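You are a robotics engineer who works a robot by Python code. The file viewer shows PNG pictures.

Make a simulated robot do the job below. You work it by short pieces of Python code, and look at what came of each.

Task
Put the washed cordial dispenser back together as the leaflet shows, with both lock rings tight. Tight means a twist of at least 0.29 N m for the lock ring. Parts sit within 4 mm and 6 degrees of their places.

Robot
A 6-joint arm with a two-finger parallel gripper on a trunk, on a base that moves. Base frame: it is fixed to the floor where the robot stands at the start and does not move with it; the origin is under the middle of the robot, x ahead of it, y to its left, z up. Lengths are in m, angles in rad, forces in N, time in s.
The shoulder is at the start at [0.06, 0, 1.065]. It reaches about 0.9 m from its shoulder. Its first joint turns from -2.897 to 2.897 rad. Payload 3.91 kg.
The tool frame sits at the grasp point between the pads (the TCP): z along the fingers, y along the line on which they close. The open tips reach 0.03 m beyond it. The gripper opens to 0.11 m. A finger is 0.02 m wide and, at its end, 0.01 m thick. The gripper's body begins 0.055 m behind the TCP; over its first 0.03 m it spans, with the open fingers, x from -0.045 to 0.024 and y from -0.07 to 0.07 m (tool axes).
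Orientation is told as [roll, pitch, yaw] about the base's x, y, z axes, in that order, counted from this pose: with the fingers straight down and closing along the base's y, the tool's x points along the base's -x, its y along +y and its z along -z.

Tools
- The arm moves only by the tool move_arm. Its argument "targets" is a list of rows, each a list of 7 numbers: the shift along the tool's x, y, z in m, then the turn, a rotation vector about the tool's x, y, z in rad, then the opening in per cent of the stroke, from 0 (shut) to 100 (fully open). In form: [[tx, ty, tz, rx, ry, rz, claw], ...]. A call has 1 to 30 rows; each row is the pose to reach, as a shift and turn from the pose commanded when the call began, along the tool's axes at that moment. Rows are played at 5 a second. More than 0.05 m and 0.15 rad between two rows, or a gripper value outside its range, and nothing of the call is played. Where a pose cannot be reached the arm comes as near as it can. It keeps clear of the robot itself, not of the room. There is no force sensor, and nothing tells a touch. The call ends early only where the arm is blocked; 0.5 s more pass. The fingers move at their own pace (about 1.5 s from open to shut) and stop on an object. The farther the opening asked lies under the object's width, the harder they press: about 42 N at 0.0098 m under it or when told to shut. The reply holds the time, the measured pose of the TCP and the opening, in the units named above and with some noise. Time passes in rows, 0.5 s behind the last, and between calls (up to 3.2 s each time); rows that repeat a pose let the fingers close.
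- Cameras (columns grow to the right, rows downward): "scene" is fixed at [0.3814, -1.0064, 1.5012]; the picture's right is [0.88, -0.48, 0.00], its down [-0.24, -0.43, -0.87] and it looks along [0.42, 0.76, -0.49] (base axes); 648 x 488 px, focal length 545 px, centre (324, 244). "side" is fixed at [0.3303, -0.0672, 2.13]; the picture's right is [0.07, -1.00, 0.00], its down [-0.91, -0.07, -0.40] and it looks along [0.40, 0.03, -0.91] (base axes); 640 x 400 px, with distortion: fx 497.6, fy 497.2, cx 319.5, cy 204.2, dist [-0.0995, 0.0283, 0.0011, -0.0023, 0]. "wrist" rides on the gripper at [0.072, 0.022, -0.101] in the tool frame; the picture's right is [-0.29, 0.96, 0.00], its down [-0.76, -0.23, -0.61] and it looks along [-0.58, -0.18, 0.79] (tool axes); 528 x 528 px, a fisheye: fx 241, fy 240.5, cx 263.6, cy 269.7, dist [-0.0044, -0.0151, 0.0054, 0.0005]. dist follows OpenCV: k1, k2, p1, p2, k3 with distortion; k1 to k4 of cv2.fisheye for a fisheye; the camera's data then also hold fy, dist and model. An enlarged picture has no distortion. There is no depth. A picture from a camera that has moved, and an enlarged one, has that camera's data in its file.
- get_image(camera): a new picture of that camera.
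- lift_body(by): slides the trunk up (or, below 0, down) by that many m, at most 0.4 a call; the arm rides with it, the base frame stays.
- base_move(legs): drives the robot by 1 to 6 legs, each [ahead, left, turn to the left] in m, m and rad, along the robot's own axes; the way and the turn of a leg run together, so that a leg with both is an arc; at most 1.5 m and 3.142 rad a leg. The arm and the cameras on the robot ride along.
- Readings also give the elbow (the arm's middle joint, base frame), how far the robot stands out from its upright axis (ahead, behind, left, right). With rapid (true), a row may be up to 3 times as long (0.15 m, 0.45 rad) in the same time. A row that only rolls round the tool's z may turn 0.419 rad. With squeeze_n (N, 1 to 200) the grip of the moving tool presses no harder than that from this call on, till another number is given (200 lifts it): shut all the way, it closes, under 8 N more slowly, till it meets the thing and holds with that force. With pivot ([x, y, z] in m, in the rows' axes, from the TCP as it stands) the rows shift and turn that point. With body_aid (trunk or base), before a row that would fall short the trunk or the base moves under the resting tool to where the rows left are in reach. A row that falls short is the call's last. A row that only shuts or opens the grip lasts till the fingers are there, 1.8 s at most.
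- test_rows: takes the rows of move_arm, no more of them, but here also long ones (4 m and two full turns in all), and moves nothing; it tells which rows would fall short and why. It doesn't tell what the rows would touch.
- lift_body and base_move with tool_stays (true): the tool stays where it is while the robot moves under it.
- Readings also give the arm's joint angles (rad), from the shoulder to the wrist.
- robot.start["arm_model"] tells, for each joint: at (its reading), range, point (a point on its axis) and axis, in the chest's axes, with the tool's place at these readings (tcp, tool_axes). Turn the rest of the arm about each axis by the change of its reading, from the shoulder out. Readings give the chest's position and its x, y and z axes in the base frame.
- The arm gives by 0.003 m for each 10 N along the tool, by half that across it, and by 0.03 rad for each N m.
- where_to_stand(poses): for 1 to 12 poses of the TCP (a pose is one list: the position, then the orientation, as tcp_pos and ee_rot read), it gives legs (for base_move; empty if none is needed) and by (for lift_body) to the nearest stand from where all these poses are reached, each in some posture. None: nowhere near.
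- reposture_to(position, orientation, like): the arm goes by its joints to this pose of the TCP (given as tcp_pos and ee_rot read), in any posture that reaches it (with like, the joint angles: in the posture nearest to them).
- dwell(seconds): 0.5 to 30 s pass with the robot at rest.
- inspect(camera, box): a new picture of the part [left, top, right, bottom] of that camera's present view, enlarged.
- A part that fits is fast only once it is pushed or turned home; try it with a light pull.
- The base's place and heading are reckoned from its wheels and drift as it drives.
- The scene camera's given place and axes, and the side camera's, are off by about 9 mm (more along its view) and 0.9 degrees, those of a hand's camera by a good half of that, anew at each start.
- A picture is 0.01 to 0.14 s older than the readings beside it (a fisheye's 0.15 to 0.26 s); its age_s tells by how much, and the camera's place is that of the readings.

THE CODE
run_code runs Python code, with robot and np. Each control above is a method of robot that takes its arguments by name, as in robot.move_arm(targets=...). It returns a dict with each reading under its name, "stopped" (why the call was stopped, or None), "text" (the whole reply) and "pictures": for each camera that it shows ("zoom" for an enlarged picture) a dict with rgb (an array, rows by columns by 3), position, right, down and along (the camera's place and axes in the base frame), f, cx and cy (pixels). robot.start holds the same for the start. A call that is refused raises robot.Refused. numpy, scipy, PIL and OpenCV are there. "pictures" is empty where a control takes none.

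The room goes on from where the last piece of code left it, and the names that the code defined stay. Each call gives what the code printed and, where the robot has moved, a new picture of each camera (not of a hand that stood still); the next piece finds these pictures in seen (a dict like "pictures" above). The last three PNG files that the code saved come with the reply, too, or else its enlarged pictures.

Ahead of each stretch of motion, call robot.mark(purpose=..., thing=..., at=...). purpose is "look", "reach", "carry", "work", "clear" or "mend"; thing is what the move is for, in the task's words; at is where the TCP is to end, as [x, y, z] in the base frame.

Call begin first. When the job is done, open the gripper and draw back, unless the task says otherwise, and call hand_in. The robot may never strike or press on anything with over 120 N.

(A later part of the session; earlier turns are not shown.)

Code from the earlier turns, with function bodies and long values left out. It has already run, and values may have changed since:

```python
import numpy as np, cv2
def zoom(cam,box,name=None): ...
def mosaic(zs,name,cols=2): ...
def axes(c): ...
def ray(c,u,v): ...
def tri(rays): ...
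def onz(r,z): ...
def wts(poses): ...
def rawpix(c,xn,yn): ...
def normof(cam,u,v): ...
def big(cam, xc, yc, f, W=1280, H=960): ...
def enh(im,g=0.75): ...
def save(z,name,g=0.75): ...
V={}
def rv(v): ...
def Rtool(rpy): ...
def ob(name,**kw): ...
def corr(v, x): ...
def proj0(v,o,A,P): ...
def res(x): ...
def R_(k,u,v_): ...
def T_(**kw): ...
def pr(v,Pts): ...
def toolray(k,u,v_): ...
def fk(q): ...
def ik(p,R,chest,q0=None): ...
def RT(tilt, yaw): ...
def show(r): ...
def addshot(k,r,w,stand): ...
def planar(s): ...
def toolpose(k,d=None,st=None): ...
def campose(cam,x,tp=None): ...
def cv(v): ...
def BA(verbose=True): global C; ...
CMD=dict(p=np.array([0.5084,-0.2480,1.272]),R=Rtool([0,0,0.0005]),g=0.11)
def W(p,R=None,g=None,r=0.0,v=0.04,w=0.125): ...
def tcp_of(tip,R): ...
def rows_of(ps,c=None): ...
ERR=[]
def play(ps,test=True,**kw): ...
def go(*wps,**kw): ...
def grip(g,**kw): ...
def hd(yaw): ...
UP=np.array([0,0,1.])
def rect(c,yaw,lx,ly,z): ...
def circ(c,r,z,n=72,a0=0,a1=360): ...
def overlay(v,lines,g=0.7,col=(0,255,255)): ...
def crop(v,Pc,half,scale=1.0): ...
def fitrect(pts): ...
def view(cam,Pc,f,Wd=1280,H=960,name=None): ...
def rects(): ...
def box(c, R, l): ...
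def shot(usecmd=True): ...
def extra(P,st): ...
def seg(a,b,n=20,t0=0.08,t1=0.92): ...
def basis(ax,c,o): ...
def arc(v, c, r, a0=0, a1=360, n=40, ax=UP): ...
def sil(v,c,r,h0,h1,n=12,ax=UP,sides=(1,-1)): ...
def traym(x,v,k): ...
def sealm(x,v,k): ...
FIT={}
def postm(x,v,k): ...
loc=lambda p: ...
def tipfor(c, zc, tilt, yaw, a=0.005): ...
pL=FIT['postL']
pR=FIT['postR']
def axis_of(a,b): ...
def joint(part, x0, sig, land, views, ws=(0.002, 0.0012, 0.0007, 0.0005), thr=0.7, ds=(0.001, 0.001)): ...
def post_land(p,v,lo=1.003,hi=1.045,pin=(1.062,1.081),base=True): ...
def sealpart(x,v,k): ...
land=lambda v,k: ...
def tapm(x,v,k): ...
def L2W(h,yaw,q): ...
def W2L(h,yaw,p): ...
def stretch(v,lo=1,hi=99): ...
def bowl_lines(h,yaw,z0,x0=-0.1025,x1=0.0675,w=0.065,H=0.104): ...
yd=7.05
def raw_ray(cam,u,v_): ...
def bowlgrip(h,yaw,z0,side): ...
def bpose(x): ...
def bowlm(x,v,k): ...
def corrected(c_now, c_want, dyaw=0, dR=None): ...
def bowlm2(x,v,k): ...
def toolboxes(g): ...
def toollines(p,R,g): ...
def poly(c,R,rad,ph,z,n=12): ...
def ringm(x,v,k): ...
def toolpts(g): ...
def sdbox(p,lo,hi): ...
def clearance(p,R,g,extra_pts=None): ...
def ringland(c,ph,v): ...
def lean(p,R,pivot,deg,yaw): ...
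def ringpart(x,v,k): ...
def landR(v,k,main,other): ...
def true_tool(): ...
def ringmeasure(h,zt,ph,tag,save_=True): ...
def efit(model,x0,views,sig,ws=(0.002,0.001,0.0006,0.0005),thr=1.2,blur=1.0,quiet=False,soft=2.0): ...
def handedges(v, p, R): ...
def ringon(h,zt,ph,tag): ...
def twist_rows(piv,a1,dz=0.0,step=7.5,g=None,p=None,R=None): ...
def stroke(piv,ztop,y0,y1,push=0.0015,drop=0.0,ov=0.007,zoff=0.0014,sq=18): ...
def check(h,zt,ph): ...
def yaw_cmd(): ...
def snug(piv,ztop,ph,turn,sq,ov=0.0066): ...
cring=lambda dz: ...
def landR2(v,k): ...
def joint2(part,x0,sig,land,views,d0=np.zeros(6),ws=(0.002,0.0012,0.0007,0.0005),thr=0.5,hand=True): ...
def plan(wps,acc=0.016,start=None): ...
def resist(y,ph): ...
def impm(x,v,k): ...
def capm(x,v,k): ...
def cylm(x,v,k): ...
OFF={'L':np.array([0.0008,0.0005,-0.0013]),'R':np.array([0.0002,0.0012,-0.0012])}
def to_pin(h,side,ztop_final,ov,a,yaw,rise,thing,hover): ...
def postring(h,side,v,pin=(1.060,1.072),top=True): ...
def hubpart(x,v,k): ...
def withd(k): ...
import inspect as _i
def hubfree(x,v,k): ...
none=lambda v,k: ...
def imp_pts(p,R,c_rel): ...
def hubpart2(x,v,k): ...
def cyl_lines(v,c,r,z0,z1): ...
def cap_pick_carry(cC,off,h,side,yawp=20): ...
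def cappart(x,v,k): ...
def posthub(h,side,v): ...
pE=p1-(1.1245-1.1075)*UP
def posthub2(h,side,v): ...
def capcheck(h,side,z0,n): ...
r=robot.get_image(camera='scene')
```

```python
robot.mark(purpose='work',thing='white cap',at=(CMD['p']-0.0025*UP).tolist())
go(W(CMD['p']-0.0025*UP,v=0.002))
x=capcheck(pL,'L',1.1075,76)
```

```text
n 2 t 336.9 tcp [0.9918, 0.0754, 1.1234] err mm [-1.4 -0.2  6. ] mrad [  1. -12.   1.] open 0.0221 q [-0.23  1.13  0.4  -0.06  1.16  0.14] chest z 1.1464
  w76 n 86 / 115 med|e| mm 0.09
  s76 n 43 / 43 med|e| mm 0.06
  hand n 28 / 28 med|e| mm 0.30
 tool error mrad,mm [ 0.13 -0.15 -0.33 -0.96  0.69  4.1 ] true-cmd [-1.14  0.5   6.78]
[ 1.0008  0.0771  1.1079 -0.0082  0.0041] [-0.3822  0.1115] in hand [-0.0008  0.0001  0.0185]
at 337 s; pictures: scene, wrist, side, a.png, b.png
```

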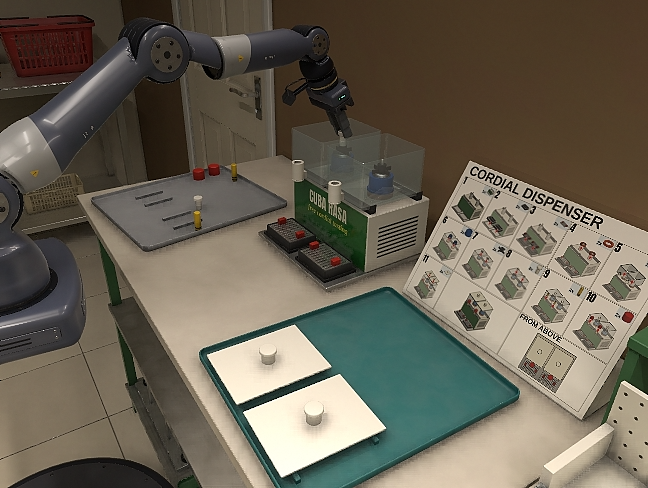

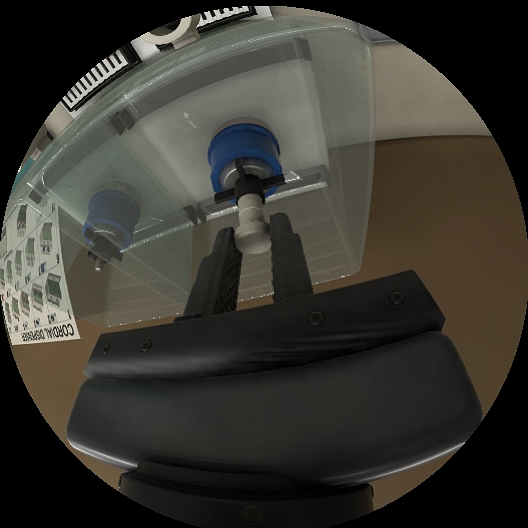

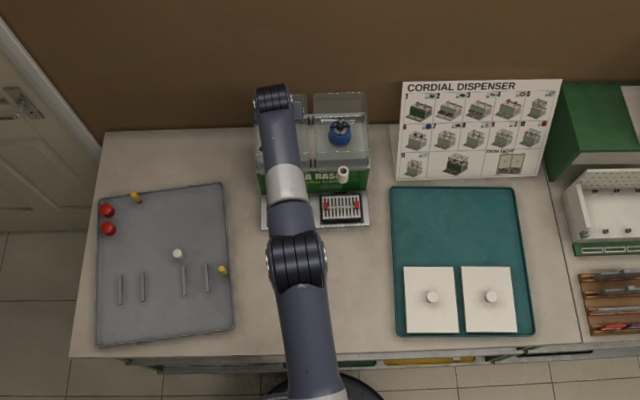

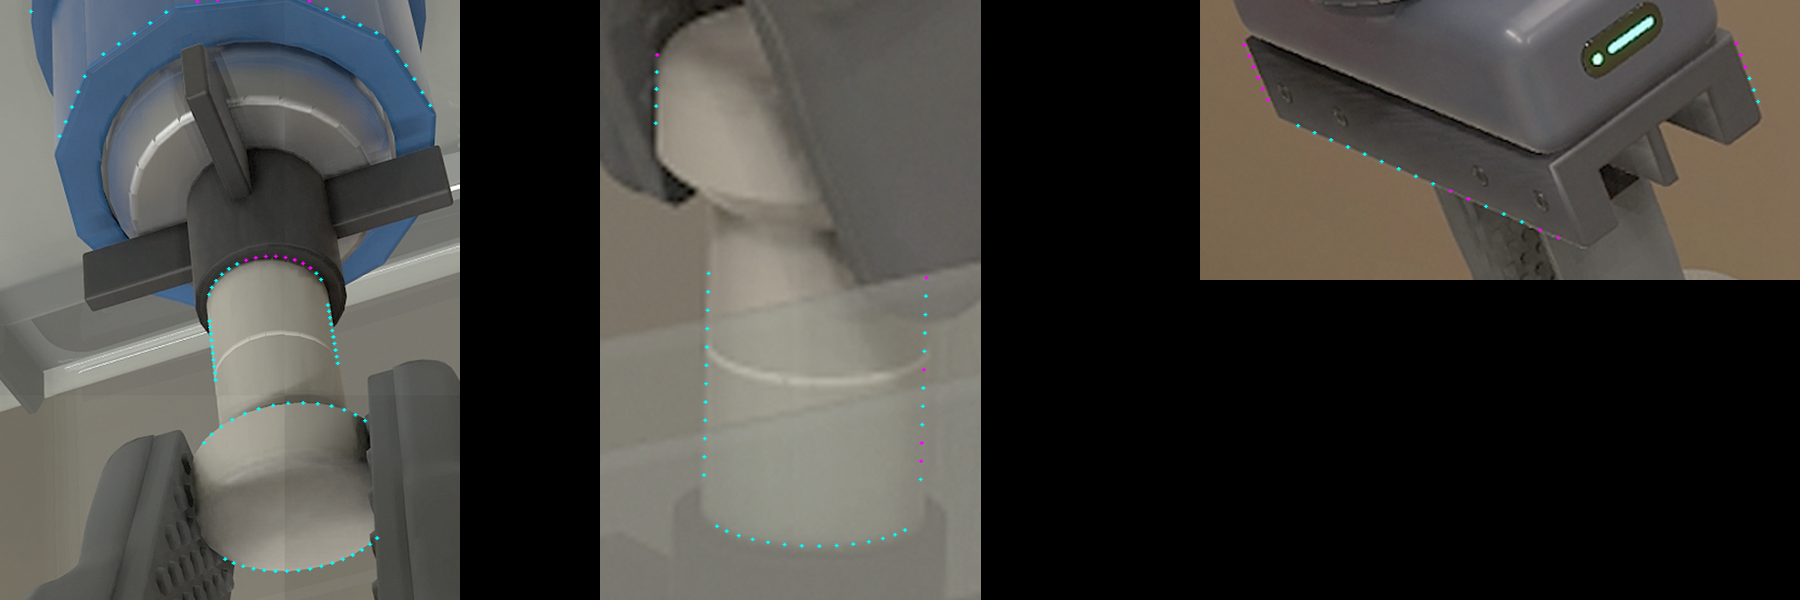

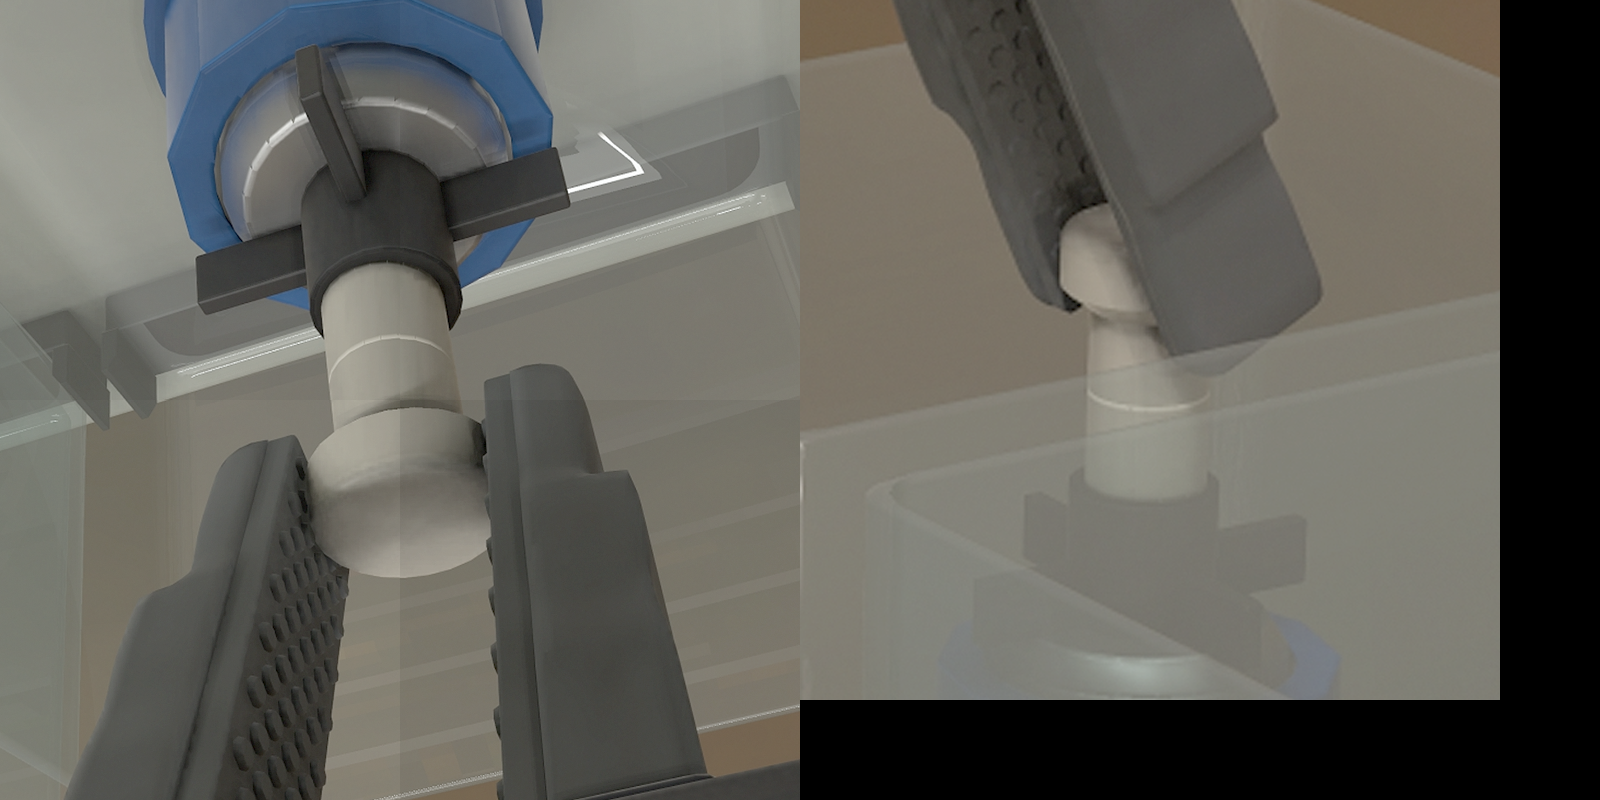

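```python
def ease_open(dz,g):
    p=CMD['p'].copy(); play([(p+0.6*dz*UP,CMD['R'],0),(p+dz*UP,CMD['R'],0),(p+dz*UP,CMD['R'],g)],test=False)
robot.mark(purpose='clear',thing='white cap',at=(CMD['p']+0.008*UP-0.09*CMD['R'][:,2]).tolist())
ease_open(0.008,0.04)
p0=CMD['p'].copy(); pr_=p0-0.085*CMD['R'][:,2]
cC=np.array(FIT['capA'][:3])
pG,RG=tipfor(cC,cC[2]-0.014+0.002,25,20,0.004)
ps=plan([W(p0-0.03*CMD['R'][:,2],v=0.02,r=0.01),W(pr_,r=0.04),W([0.79,0.22,1.15],RT(25,14),g=0.04,r=0.12),W(pG+0.10*UP,RG,r=0.05),W(pG+0.03*UP,RG,v=0.02)])
print(min(clearance(p,R,g) for p,R,g in ps), len(ps))
play(ps[:4])
robot.mark(purpose='reach',thing='white cap',at=pG.tolist())
play(ps[4:])
shot()
view('wrist',cC-0.01*UP,1400,800,800,'w77'); view('scene',cC-0.005*UP,3270*3,700,700,'s77'); view('scene',np.r_[pL[:2],1.09],3270*3,700,700,'s77L')
f0=np.array(FIT['capA'])
x=joint2(capm,f0,[0.002]*3+[0.0002]*4,none,['w77','s77'],d0=np.r_[0,0,0,0,0,-0.0015]); print(x,(x-f0)*1000); mosaic(efit.ims,'a.png',3)
vl=cv(V['s77L']); mosaic([enh(V['w77']['rgb'],0.6),overlay(vl,cyl_lines(vl,pL,0.0118,1.0994,1.1079)+cyl_lines(vl,pL,0.0078,1.0724,1.0994),0.6)],'b.png')
```

```text
n 3 t 337.8 tcp [0.9907, 0.0765, 1.1252] err mm [-2.5  0.9 -0.2] mrad [-6. -3.  2.] open 0.0401 q [-0.24  1.14  0.38 -0.07  1.18  0.14] chest z 1.1471
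(0.0265, 4) 20
n 4 t 339.3 tcp [0.9452, 0.084, 1.1967] err mm [-0.8  0.7  1.1] mrad [-4.  1. -0.] open 0.0401 q [-0.26  0.93  0.56 -0.07  1.22  0.16] chest z 1.1472
n 16 t 342.8 tcp [0.6981, 0.3334, 0.9365] err mm [-1.4 -0.3 -1.1] mrad [-6.  5. -5.] open 0.0401 q [-0.84  1.    1.29 -0.42  0.5   0.83] chest z 1.1468
  w77 n 36 / 36 med|e| mm 0.03
  s77 n 62 / 64 med|e| mm 0.07
  hand n 28 / 28 med|e| mm 0.47
 tool error mrad,mm [ 0.08  0.21 -0.29 -1.2   0.26 -1.5 ] true-cmd [-1.38  0.08 -2.08]
[0.7079 0.3374 0.8879 0.0118 0.0086 0.0079 0.0355] [ 0.2089  0.7491 -0.2647  0.0756  0.02    0.0973 -0.1838]
at 343 s; pictures: scene, wrist, side, a.png, b.png
```

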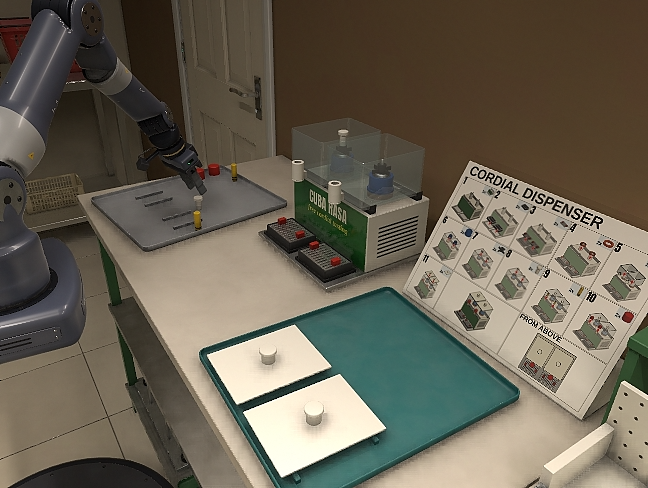

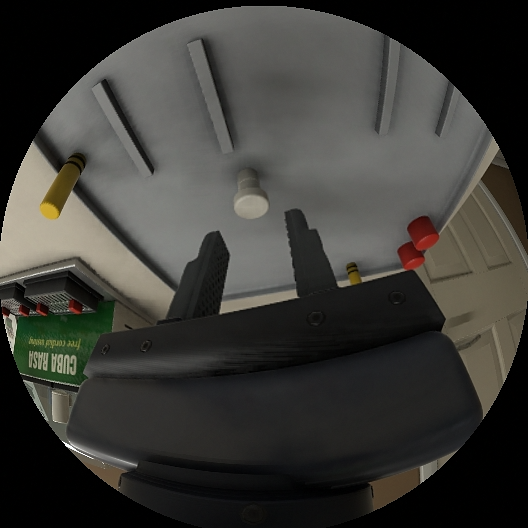

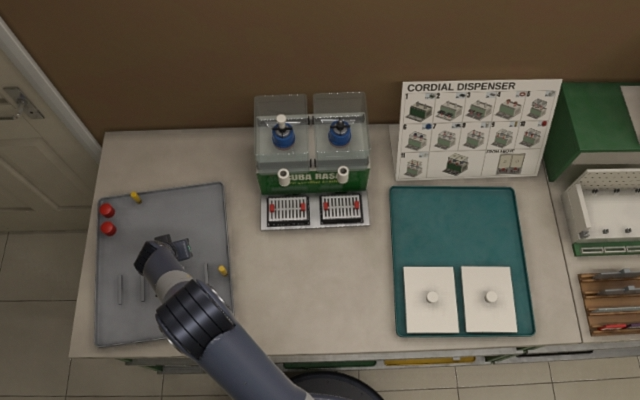

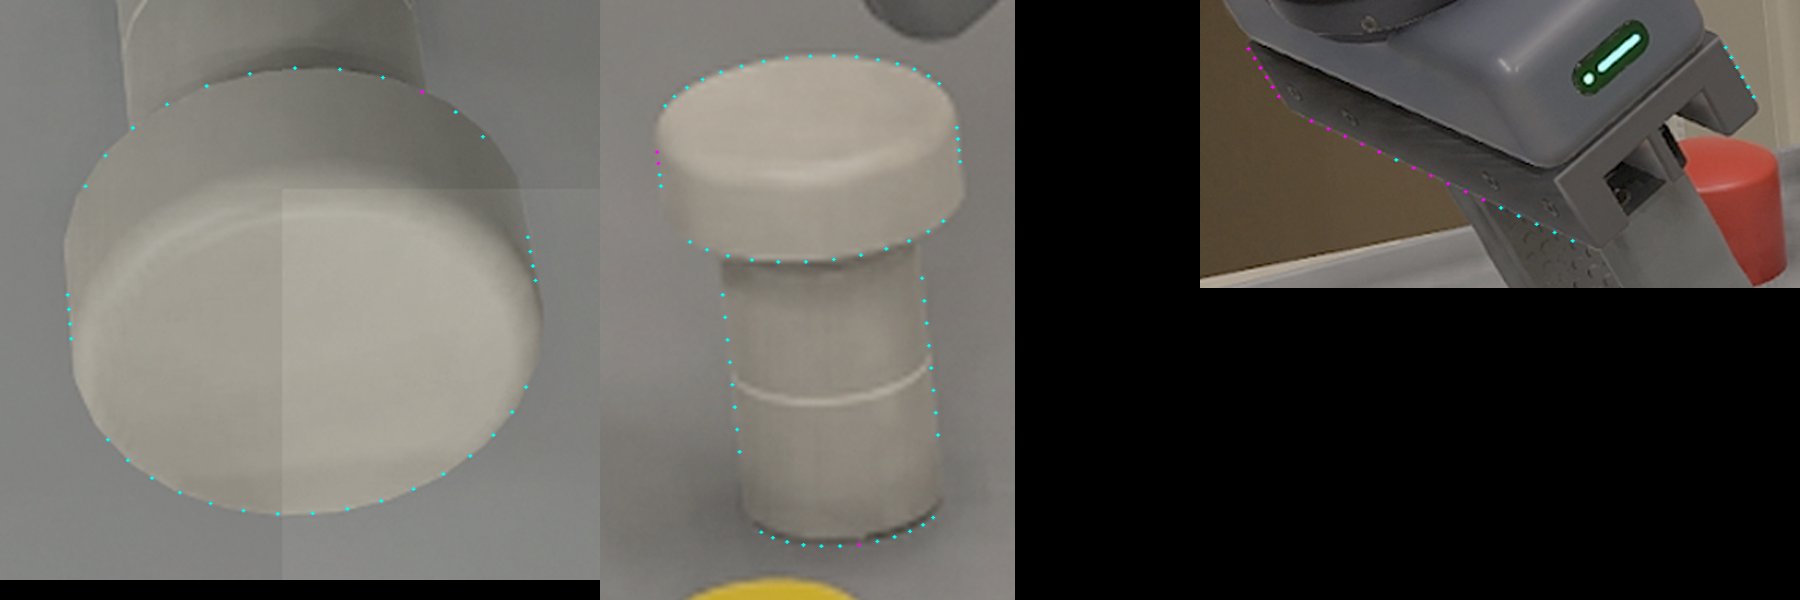

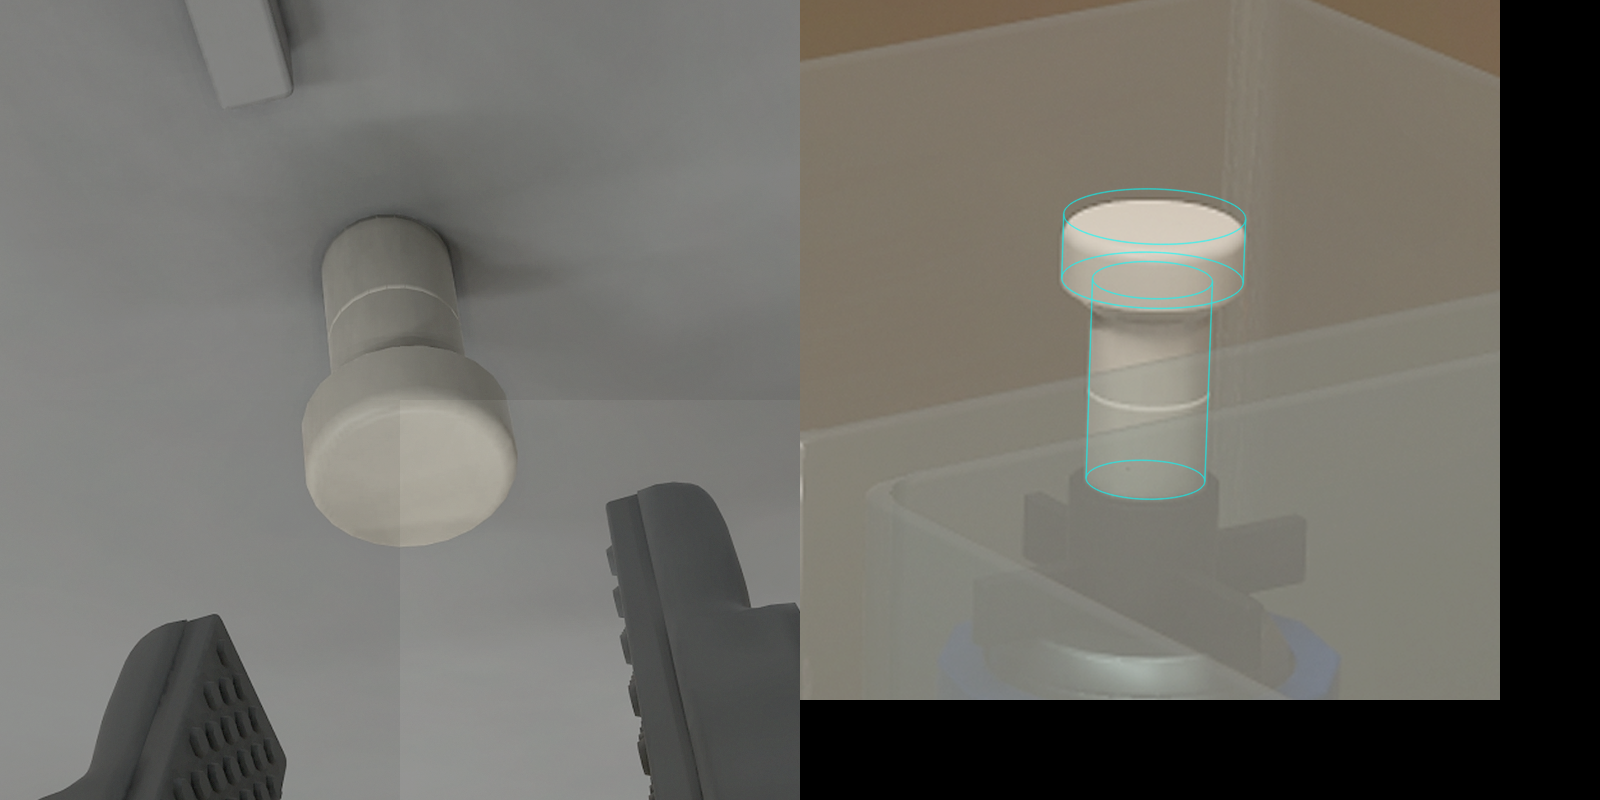

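```python
d77=joint.d.copy()
view('wrist',np.array(FIT['pisN'][:3])-0.025*UP,1400,700,700,'w77p'); view('wrist',np.array(FIT['redA'][:3])-0.014*UP,2000,700,700,'w77r')
V['w77p_']=withd('w77p'); V['w77r_']=withd('w77r')
mosaic([enh(V['w77p']['rgb'],0.6),enh(V['w77r']['rgb'],0.6)],'c.png')
tp,tR=true_tool()
src=_i.getsource(cap_pick_carry).replace('squeeze_n=28','squeeze_n=40'); exec(src)
crel=cap_pick_carry(x[:3].copy(),tp-CMD['p']+[0.0005,0,0],pR,'R')
pc=np.r_[pR[:2],1.085]
view('wrist',pc,1300,800,800,'w78'); view('scene',pc+[0,0,0.012],3270*3,700,700,'s78')
mosaic([enh(V['w78']['rgb'],0.6),enh(V['s78']['rgb'],0.6)],'b.png')
x=joint2(cappart,np.r_[CMD['p']+OFF['R']+CMD['R']@crel,0,0],[0.002,0.002,0.002,0.03,0.03],lambda v,k:posthub(pR,'R',v),['w78','s78'],d0=np.r_[0,0,0,OFF['R']],ws=(0.003,0.002,0.0012,0.0007,0.0005))
print(x,(x[:2]-pR[:2])*1000); mosaic(efit.ims,'a.png',3)
```

```text
n 4 t 343.8 tcp [0.6991, 0.3337, 0.9065] err mm [-1.5 -0.7 -0.9] mrad [-5.  5. -0.] open 0.0401 q [-0.84  1.07  1.27 -0.47  0.46  0.87] chest z 1.1468
n 1 t 344.5 tcp [0.6993, 0.3338, 0.9066] err mm [-1.3 -0.6 -0.8] mrad [-5.  7. -0.] open 0.0219 q [-0.84  1.07  1.27 -0.46  0.46  0.87] chest z 1.1468
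(0.0246, -1) 24
n 24 t 349.5 tcp [1.0089, -0.0704, 1.1439] err mm [-1.4 -0.5 -0.9] mrad [-9. -2.  4.] open 0.0219 q [-0.01  1.13  0.33  0.04  1.24 -0.1 ] chest z 1.1457
  w78 n 116 / 138 med|e| mm 0.11
  s78 n 42 / 43 med|e| mm 0.05
  hand n 23 / 28 med|e| mm 0.07
 tool error mrad,mm [ 0.34  0.19 -0.16  0.64  0.93 -0.61] true-cmd [ 0.45  0.74 -0.88]
[ 1.0187 -0.0682  1.1277 -0.0069  0.0075] [-0.4447 -0.4538]
at 350 s; pictures: scene, wrist, side, c.png, b.png, a.png
```

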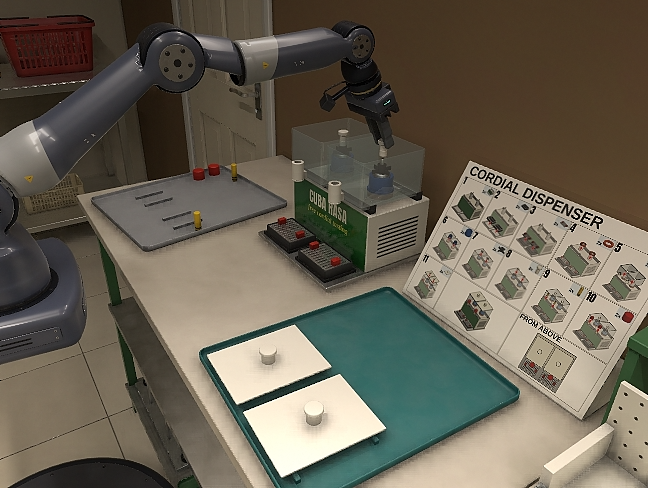

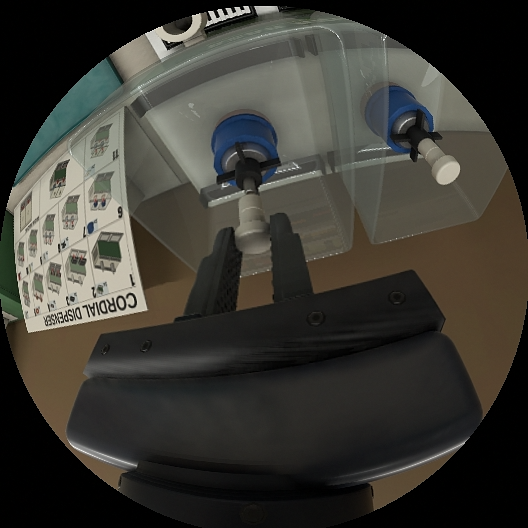

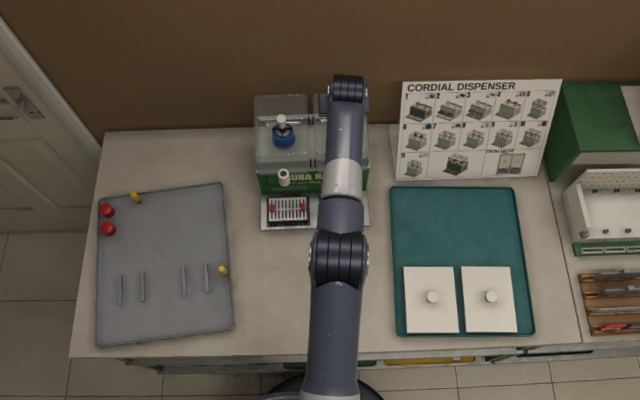

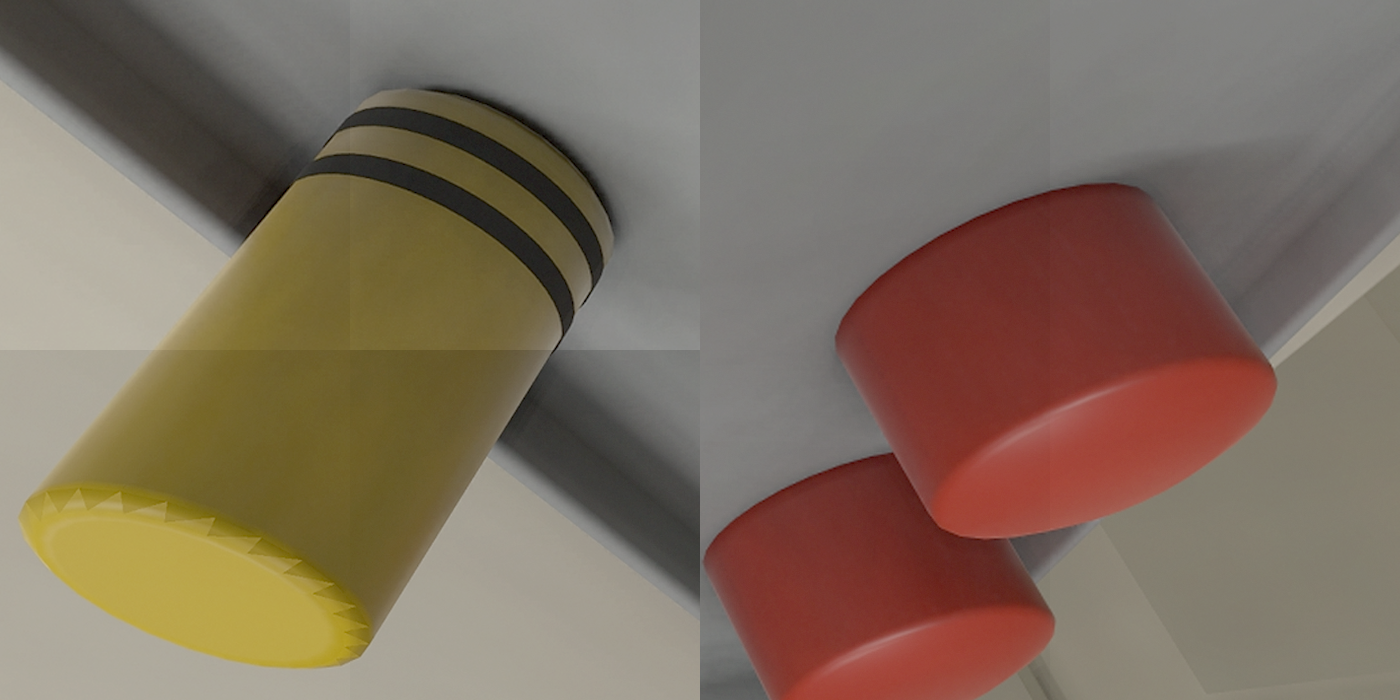

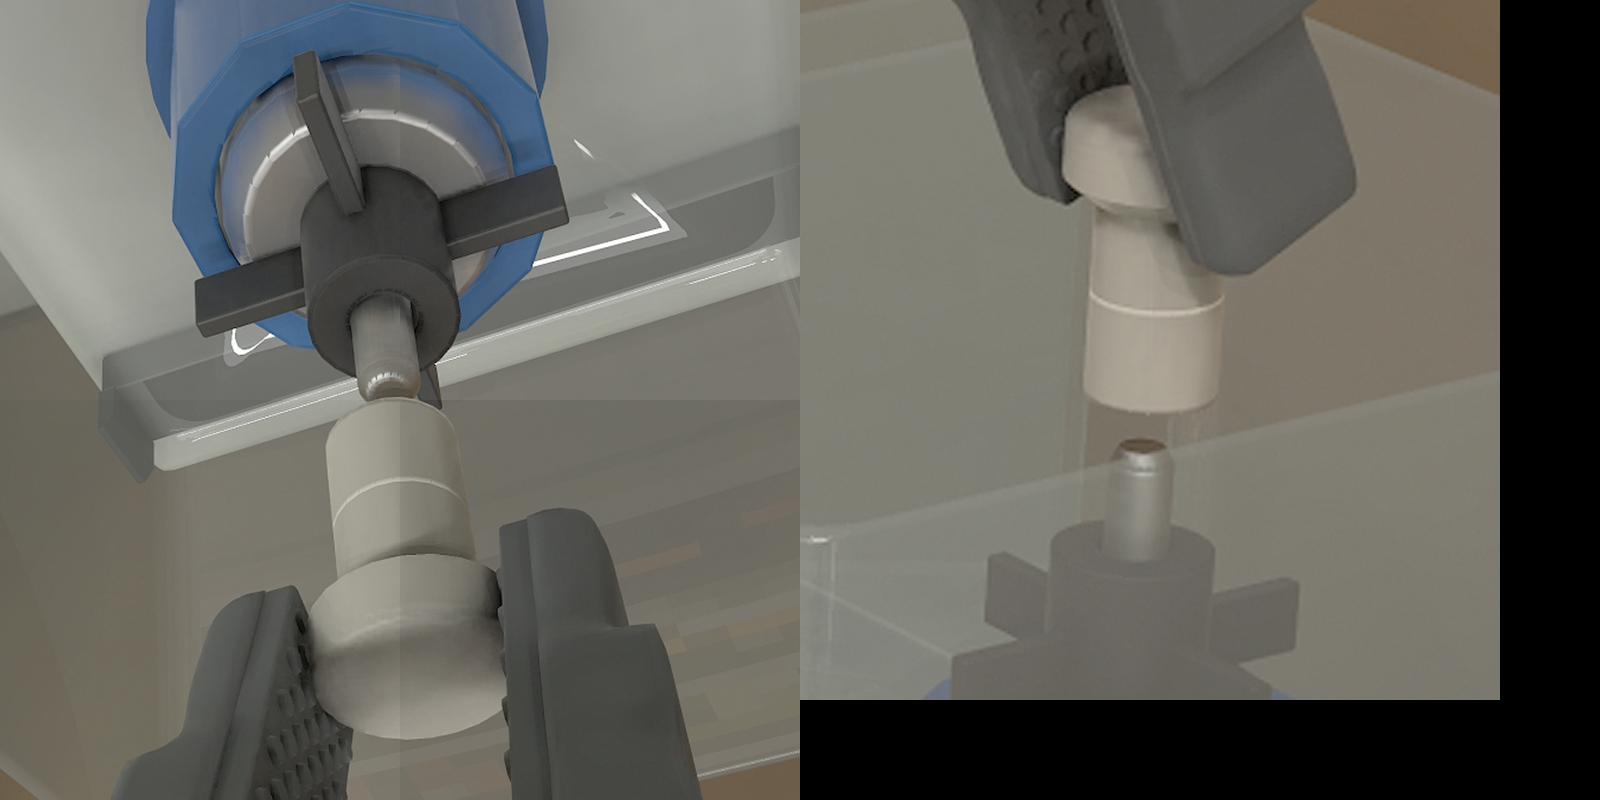

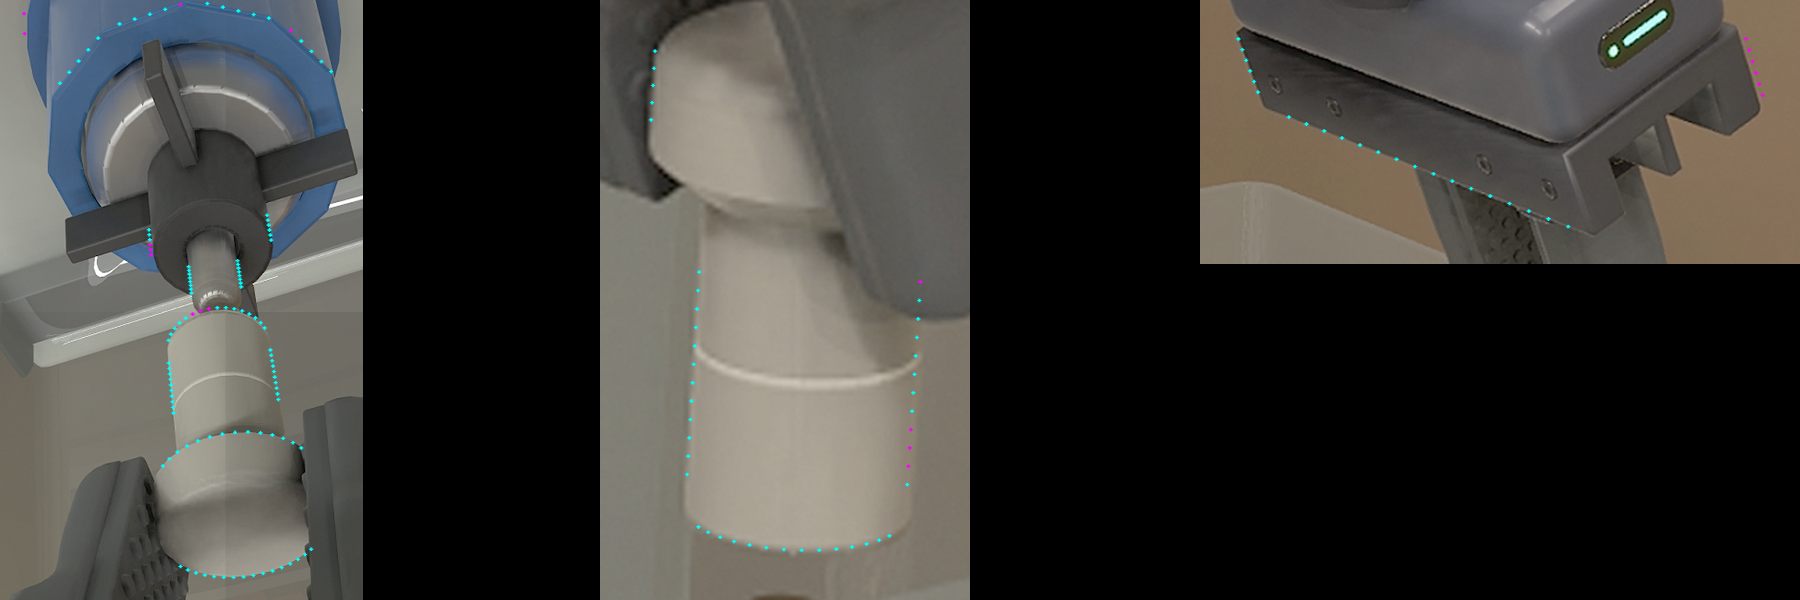

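```python
cB=np.array([1.0191,-0.0684,1.1277])
p1,R1=corrected(cB,[pR[0],pR[1],1.1277-0.003]); pE=p1-(1.1247-1.1000)*UP+0.0007*hd(6)
robot.mark(purpose='work',thing='white cap',at=pE.tolist())
go(W(p1,R1,v=0.003),W(p1-(1.1247-1.1135)*UP,v=0.004))
if ERR[-1][2]<3.0: go(W(pE,v=0.003))
x=capcheck(pR,'R',1.1079,79)
```

```text
n 5 t 350.9 tcp [1.0103, -0.0685, 1.1315] err mm [0.  0.7 0.9] mrad [-9. -5.  3.] open 0.0219 q [-0.01  1.13  0.37  0.04  1.2  -0.1 ] chest z 1.1457
n 6 t 352.3 tcp [1.0075, -0.0693, 1.1251] err mm [-3.5 -0.2  8. ] mrad [-6. -8.  3.] open 0.0219 q [-0.01  1.14  0.39  0.04  1.17 -0.11] chest z 1.1476
  w79 n 80 / 110 med|e| mm 0.09
  s79 n 42 / 43 med|e| mm 0.10
  hand n 22 / 28 med|e| mm 0.12
 tool error mrad,mm [ 0.4   0.29 -0.15  0.5   0.68  4.03] true-cmd [-0.44  0.57  6.88]
[ 1.0189 -0.0676  1.1077  0.0052  0.0125] [-0.2187  0.1822] in hand [-0.0006  0.0002  0.0183]
at 352 s; pictures: scene, wrist, side, a.png, b.png
```

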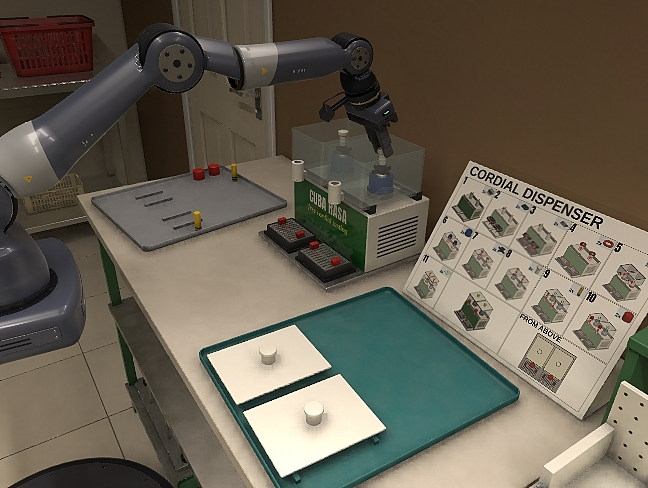

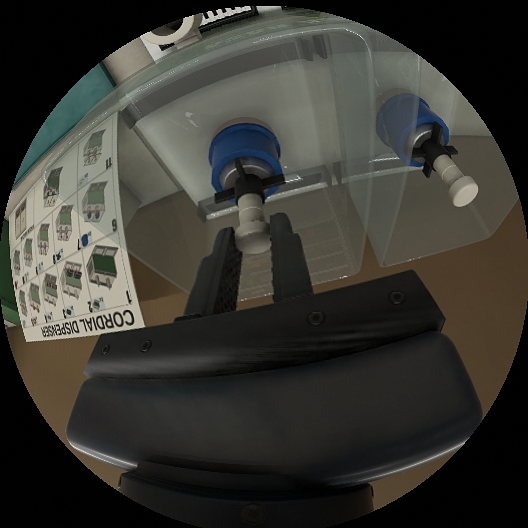

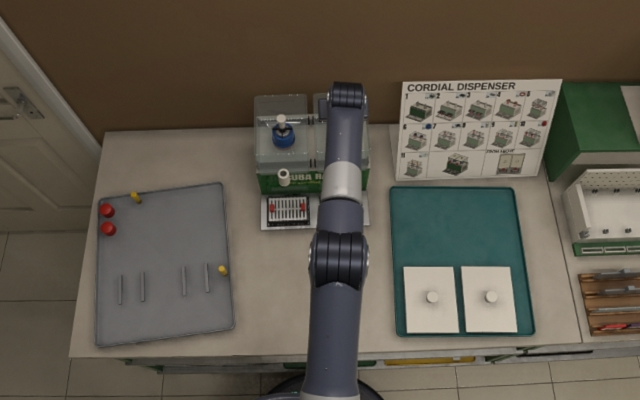

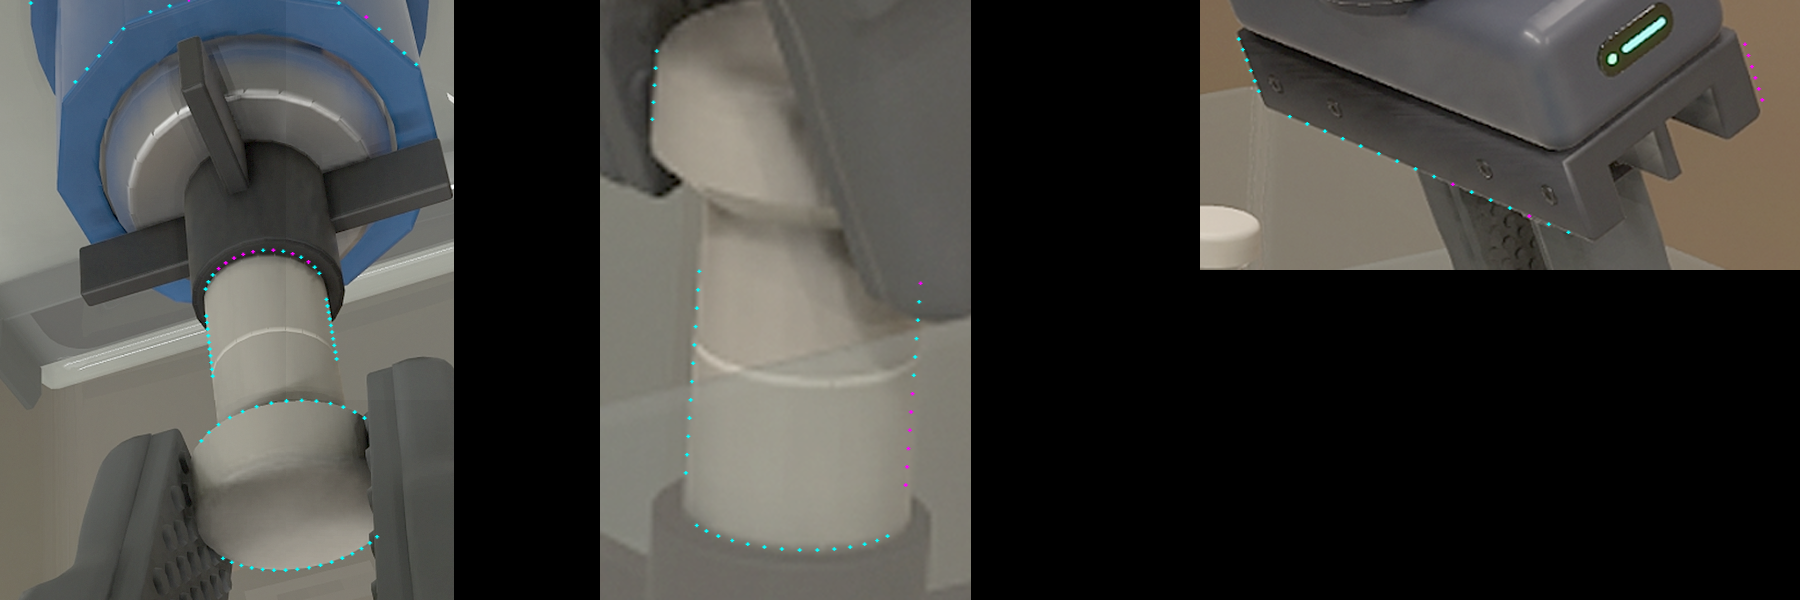

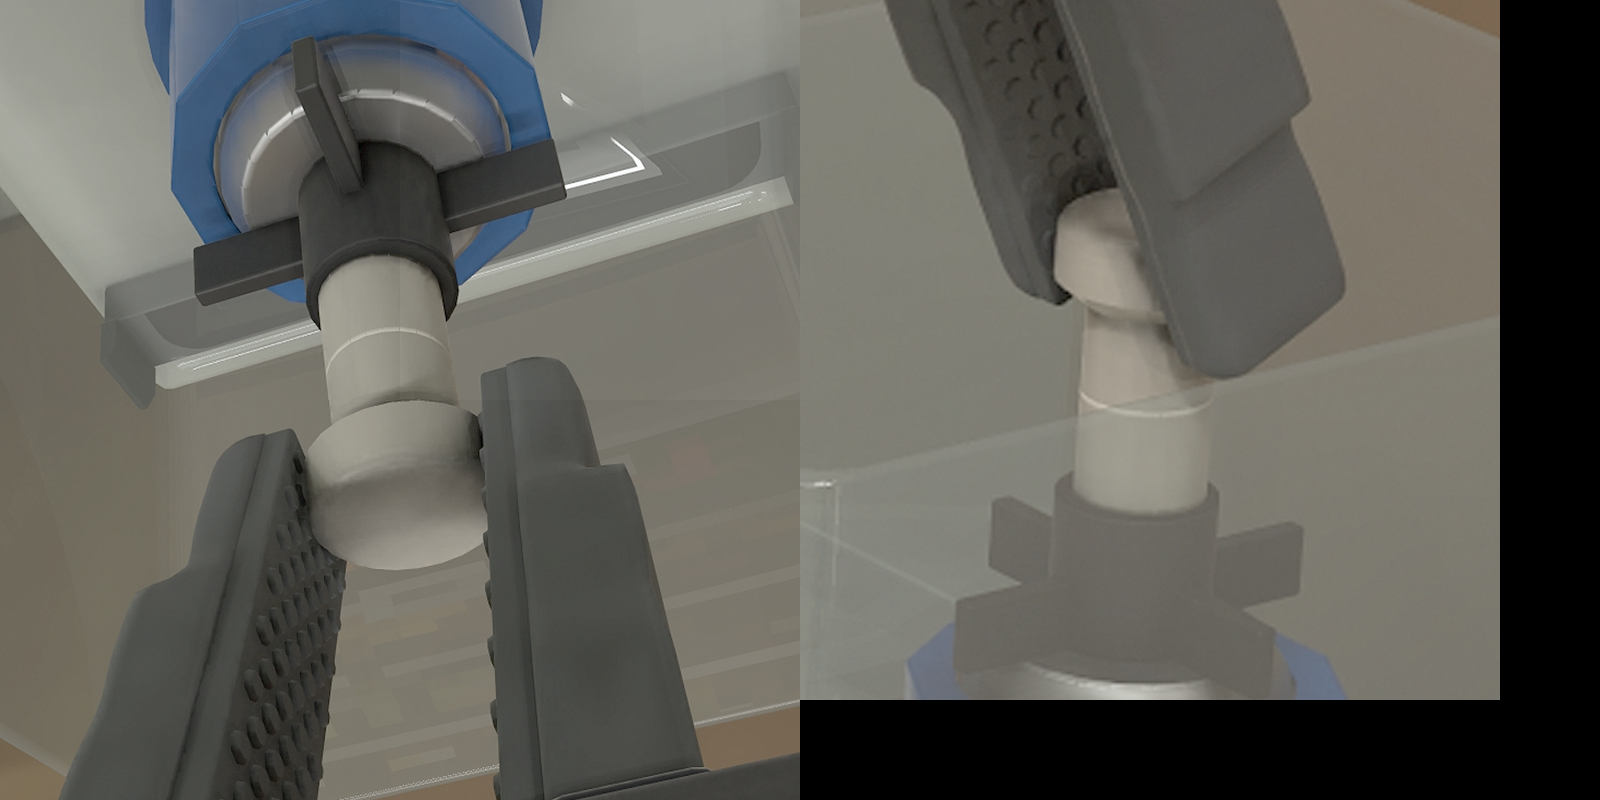

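```python
TL=L2W(pL,yd,[-0.125,0,1.0554]); TR=L2W(pR,yd,[-0.125,0,1.0554]); print(TL,TR, {k:FIT[k] for k in FIT if 'tap' in k.lower()})
view('scene',TR-0.025*UP,3270*2,600,700,'sTR'); view('scene',TL-0.025*UP,3270*2,600,700,'sTL')
mosaic([enh(V['sTL']['rgb'],0.7),enh(V['sTR']['rgb'],0.7)],'a.png')
zs=[robot.inspect(camera='scene',box=b)['pictures']['zoom'] for b in ([585,306,611,332],[455,290,481,316],[540,285,566,311],[415,270,441,296])]
mosaic([enh(z['rgb'],0.8) for z in zs],'b.png',2)
```

```text
[0.8771 0.0617 1.0554] [ 0.8951 -0.0831  1.0554] {'tapL': array([ 0.7649, -0.3224,  0.8986,  0.0135,  0.0084,  0.0452]), 'tapR': array([ 0.7768, -0.4979,  0.8985,  0.0134,  0.0084,  0.045 ])}
at 352 s; pictures: a.png, b.png
```

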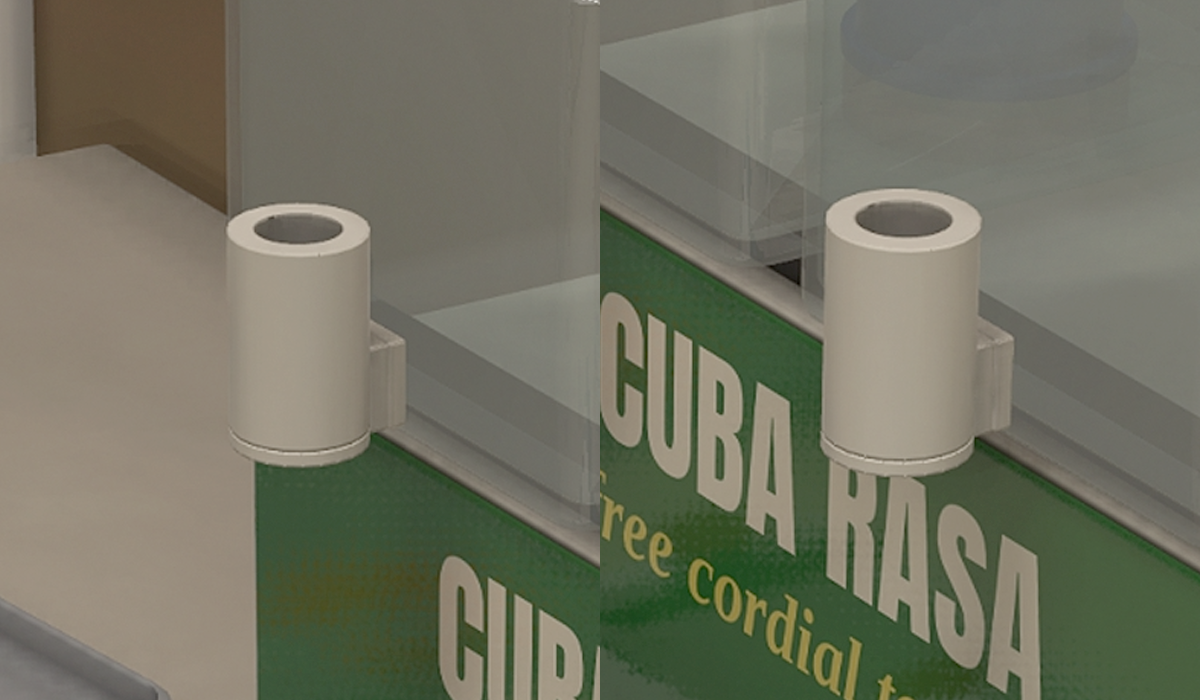

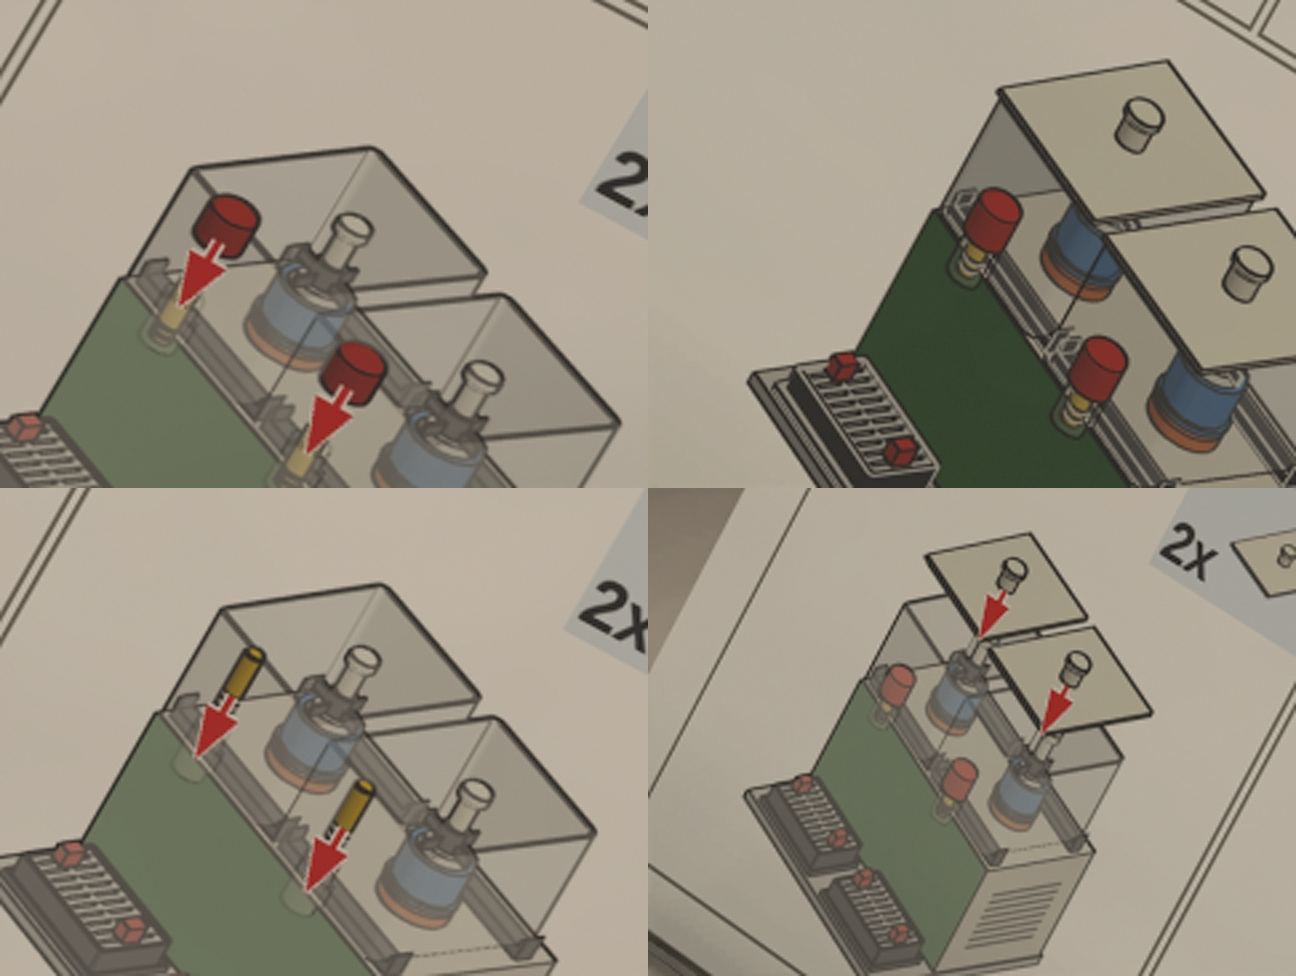

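```python
view('side',TL-0.01*UP,3000*3,500,500,'tTL')
for nm,T,vs_ in(('TL',TL,['sTL','tTL']),('TR',TR,['sTR'])):
    xt=efit(tapm,np.r_[T,0.0135,0.0084,0.0452],vs_,[0.001,0.001,0.0005,0.0001,0.0001,0.0002]); print(nm,xt,(xt[:3]-T)*1000); FIT[nm]=xt
cP=np.array(FIT['pisN'][:3]); print(FIT['pisN'])
pG,RG=tipfor(cP,cP[2]-0.009+0.002,5,20,0.001)
robot.mark(purpose='clear',thing='white cap',at=(CMD['p']+0.008*UP-0.09*CMD['R'][:,2]).tolist())
ease_open(0.008,0.04)
p0=CMD['p'].copy(); pr_=p0-0.085*CMD['R'][:,2]
ps=plan([W(p0-0.03*CMD['R'][:,2],v=0.02,r=0.01),W(pr_,r=0.04),W([0.76,0.08,1.15],RT(14,14),g=0.034,r=0.12),W(pG+0.09*UP,RG,r=0.05),W(pG+0.024*UP,RG,v=0.02)])
print(min(clearance(p,R,g) for p,R,g in ps), len(ps))
play(ps[:4])
robot.mark(purpose='reach',thing='yellow piston',at=pG.tolist())
play(ps[4:])
shot()
view('wrist',cP-0.02*UP,1500,800,800,'w80'); view('scene',cP-0.015*UP,3270*3,700,800,'s80')
f0=np.array(FIT['pisN'])
x=joint2(cylm,f0,[0.002]*3+[0.0002]*2,none,['w80','s80'],d0=np.r_[0,0,0,0,0,-0.0015]); print(x,(x-f0)*1000); mosaic(efit.ims,'a.png',3)
mosaic([enh(V['w80']['rgb'],0.6),enh(V['s80']['rgb'],0.6)],'b.png')
```

```text
sTL n 85 / 94 med|e| mm 0.11
  tTL n 94 / 94 med|e| mm 0.05
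TL [0.8768 0.0618 1.0548 0.0134 0.0084 0.0449] [-0.3046  0.1588 -0.554 ]
  sTR n 82 / 94 med|e| mm 0.03
TR [ 0.8949 -0.0833  1.0552  0.0135  0.0084  0.0452] [-0.1433 -0.2287 -0.2117]
[0.6706 0.2091 0.9061 0.0078 0.0523]
n 3 t 353.3 tcp [1.0077, -0.0691, 1.1256] err mm [-3.3  0.   0.5] mrad [-6. -2.  3.] open 0.0404 q [-0.01  1.14  0.39  0.04  1.18 -0.1 ] chest z 1.1468
(0.0266, 4) 20
n 4 t 354.6 tcp [0.9549, -0.0599, 1.1951] err mm [-2.6 -0.2 -1.1] mrad [-5. -4.  1.] open 0.0341 q [-0.03  0.9   0.62  0.03  1.2  -0.1 ] chest z 1.1468
n 16 t 358.0 tcp [0.6677, 0.2083, 0.9523] err mm [-1.4 -0.3 -1.6] mrad [-3. -2. -5.] open 0.0341 q [-0.64  0.85  1.47 -0.04  0.74  0.33] chest z 1.1456
  w80 n 52 / 52 med|e| mm 0.06
  s80 n 51 / 52 med|e| mm 0.10
  hand n 22 / 28 med|e| mm 0.10
 tool error mrad,mm [ 0.1  -0.27 -0.22 -1.    0.62 -0.81] true-cmd [-1.53  0.67 -1.43]
[0.6706 0.2093 0.9059 0.0079 0.0523] [ 0.0069  0.1859 -0.2383  0.1131  0.0725]
at 358 s; pictures: scene, wrist, side, a.png, b.png
```

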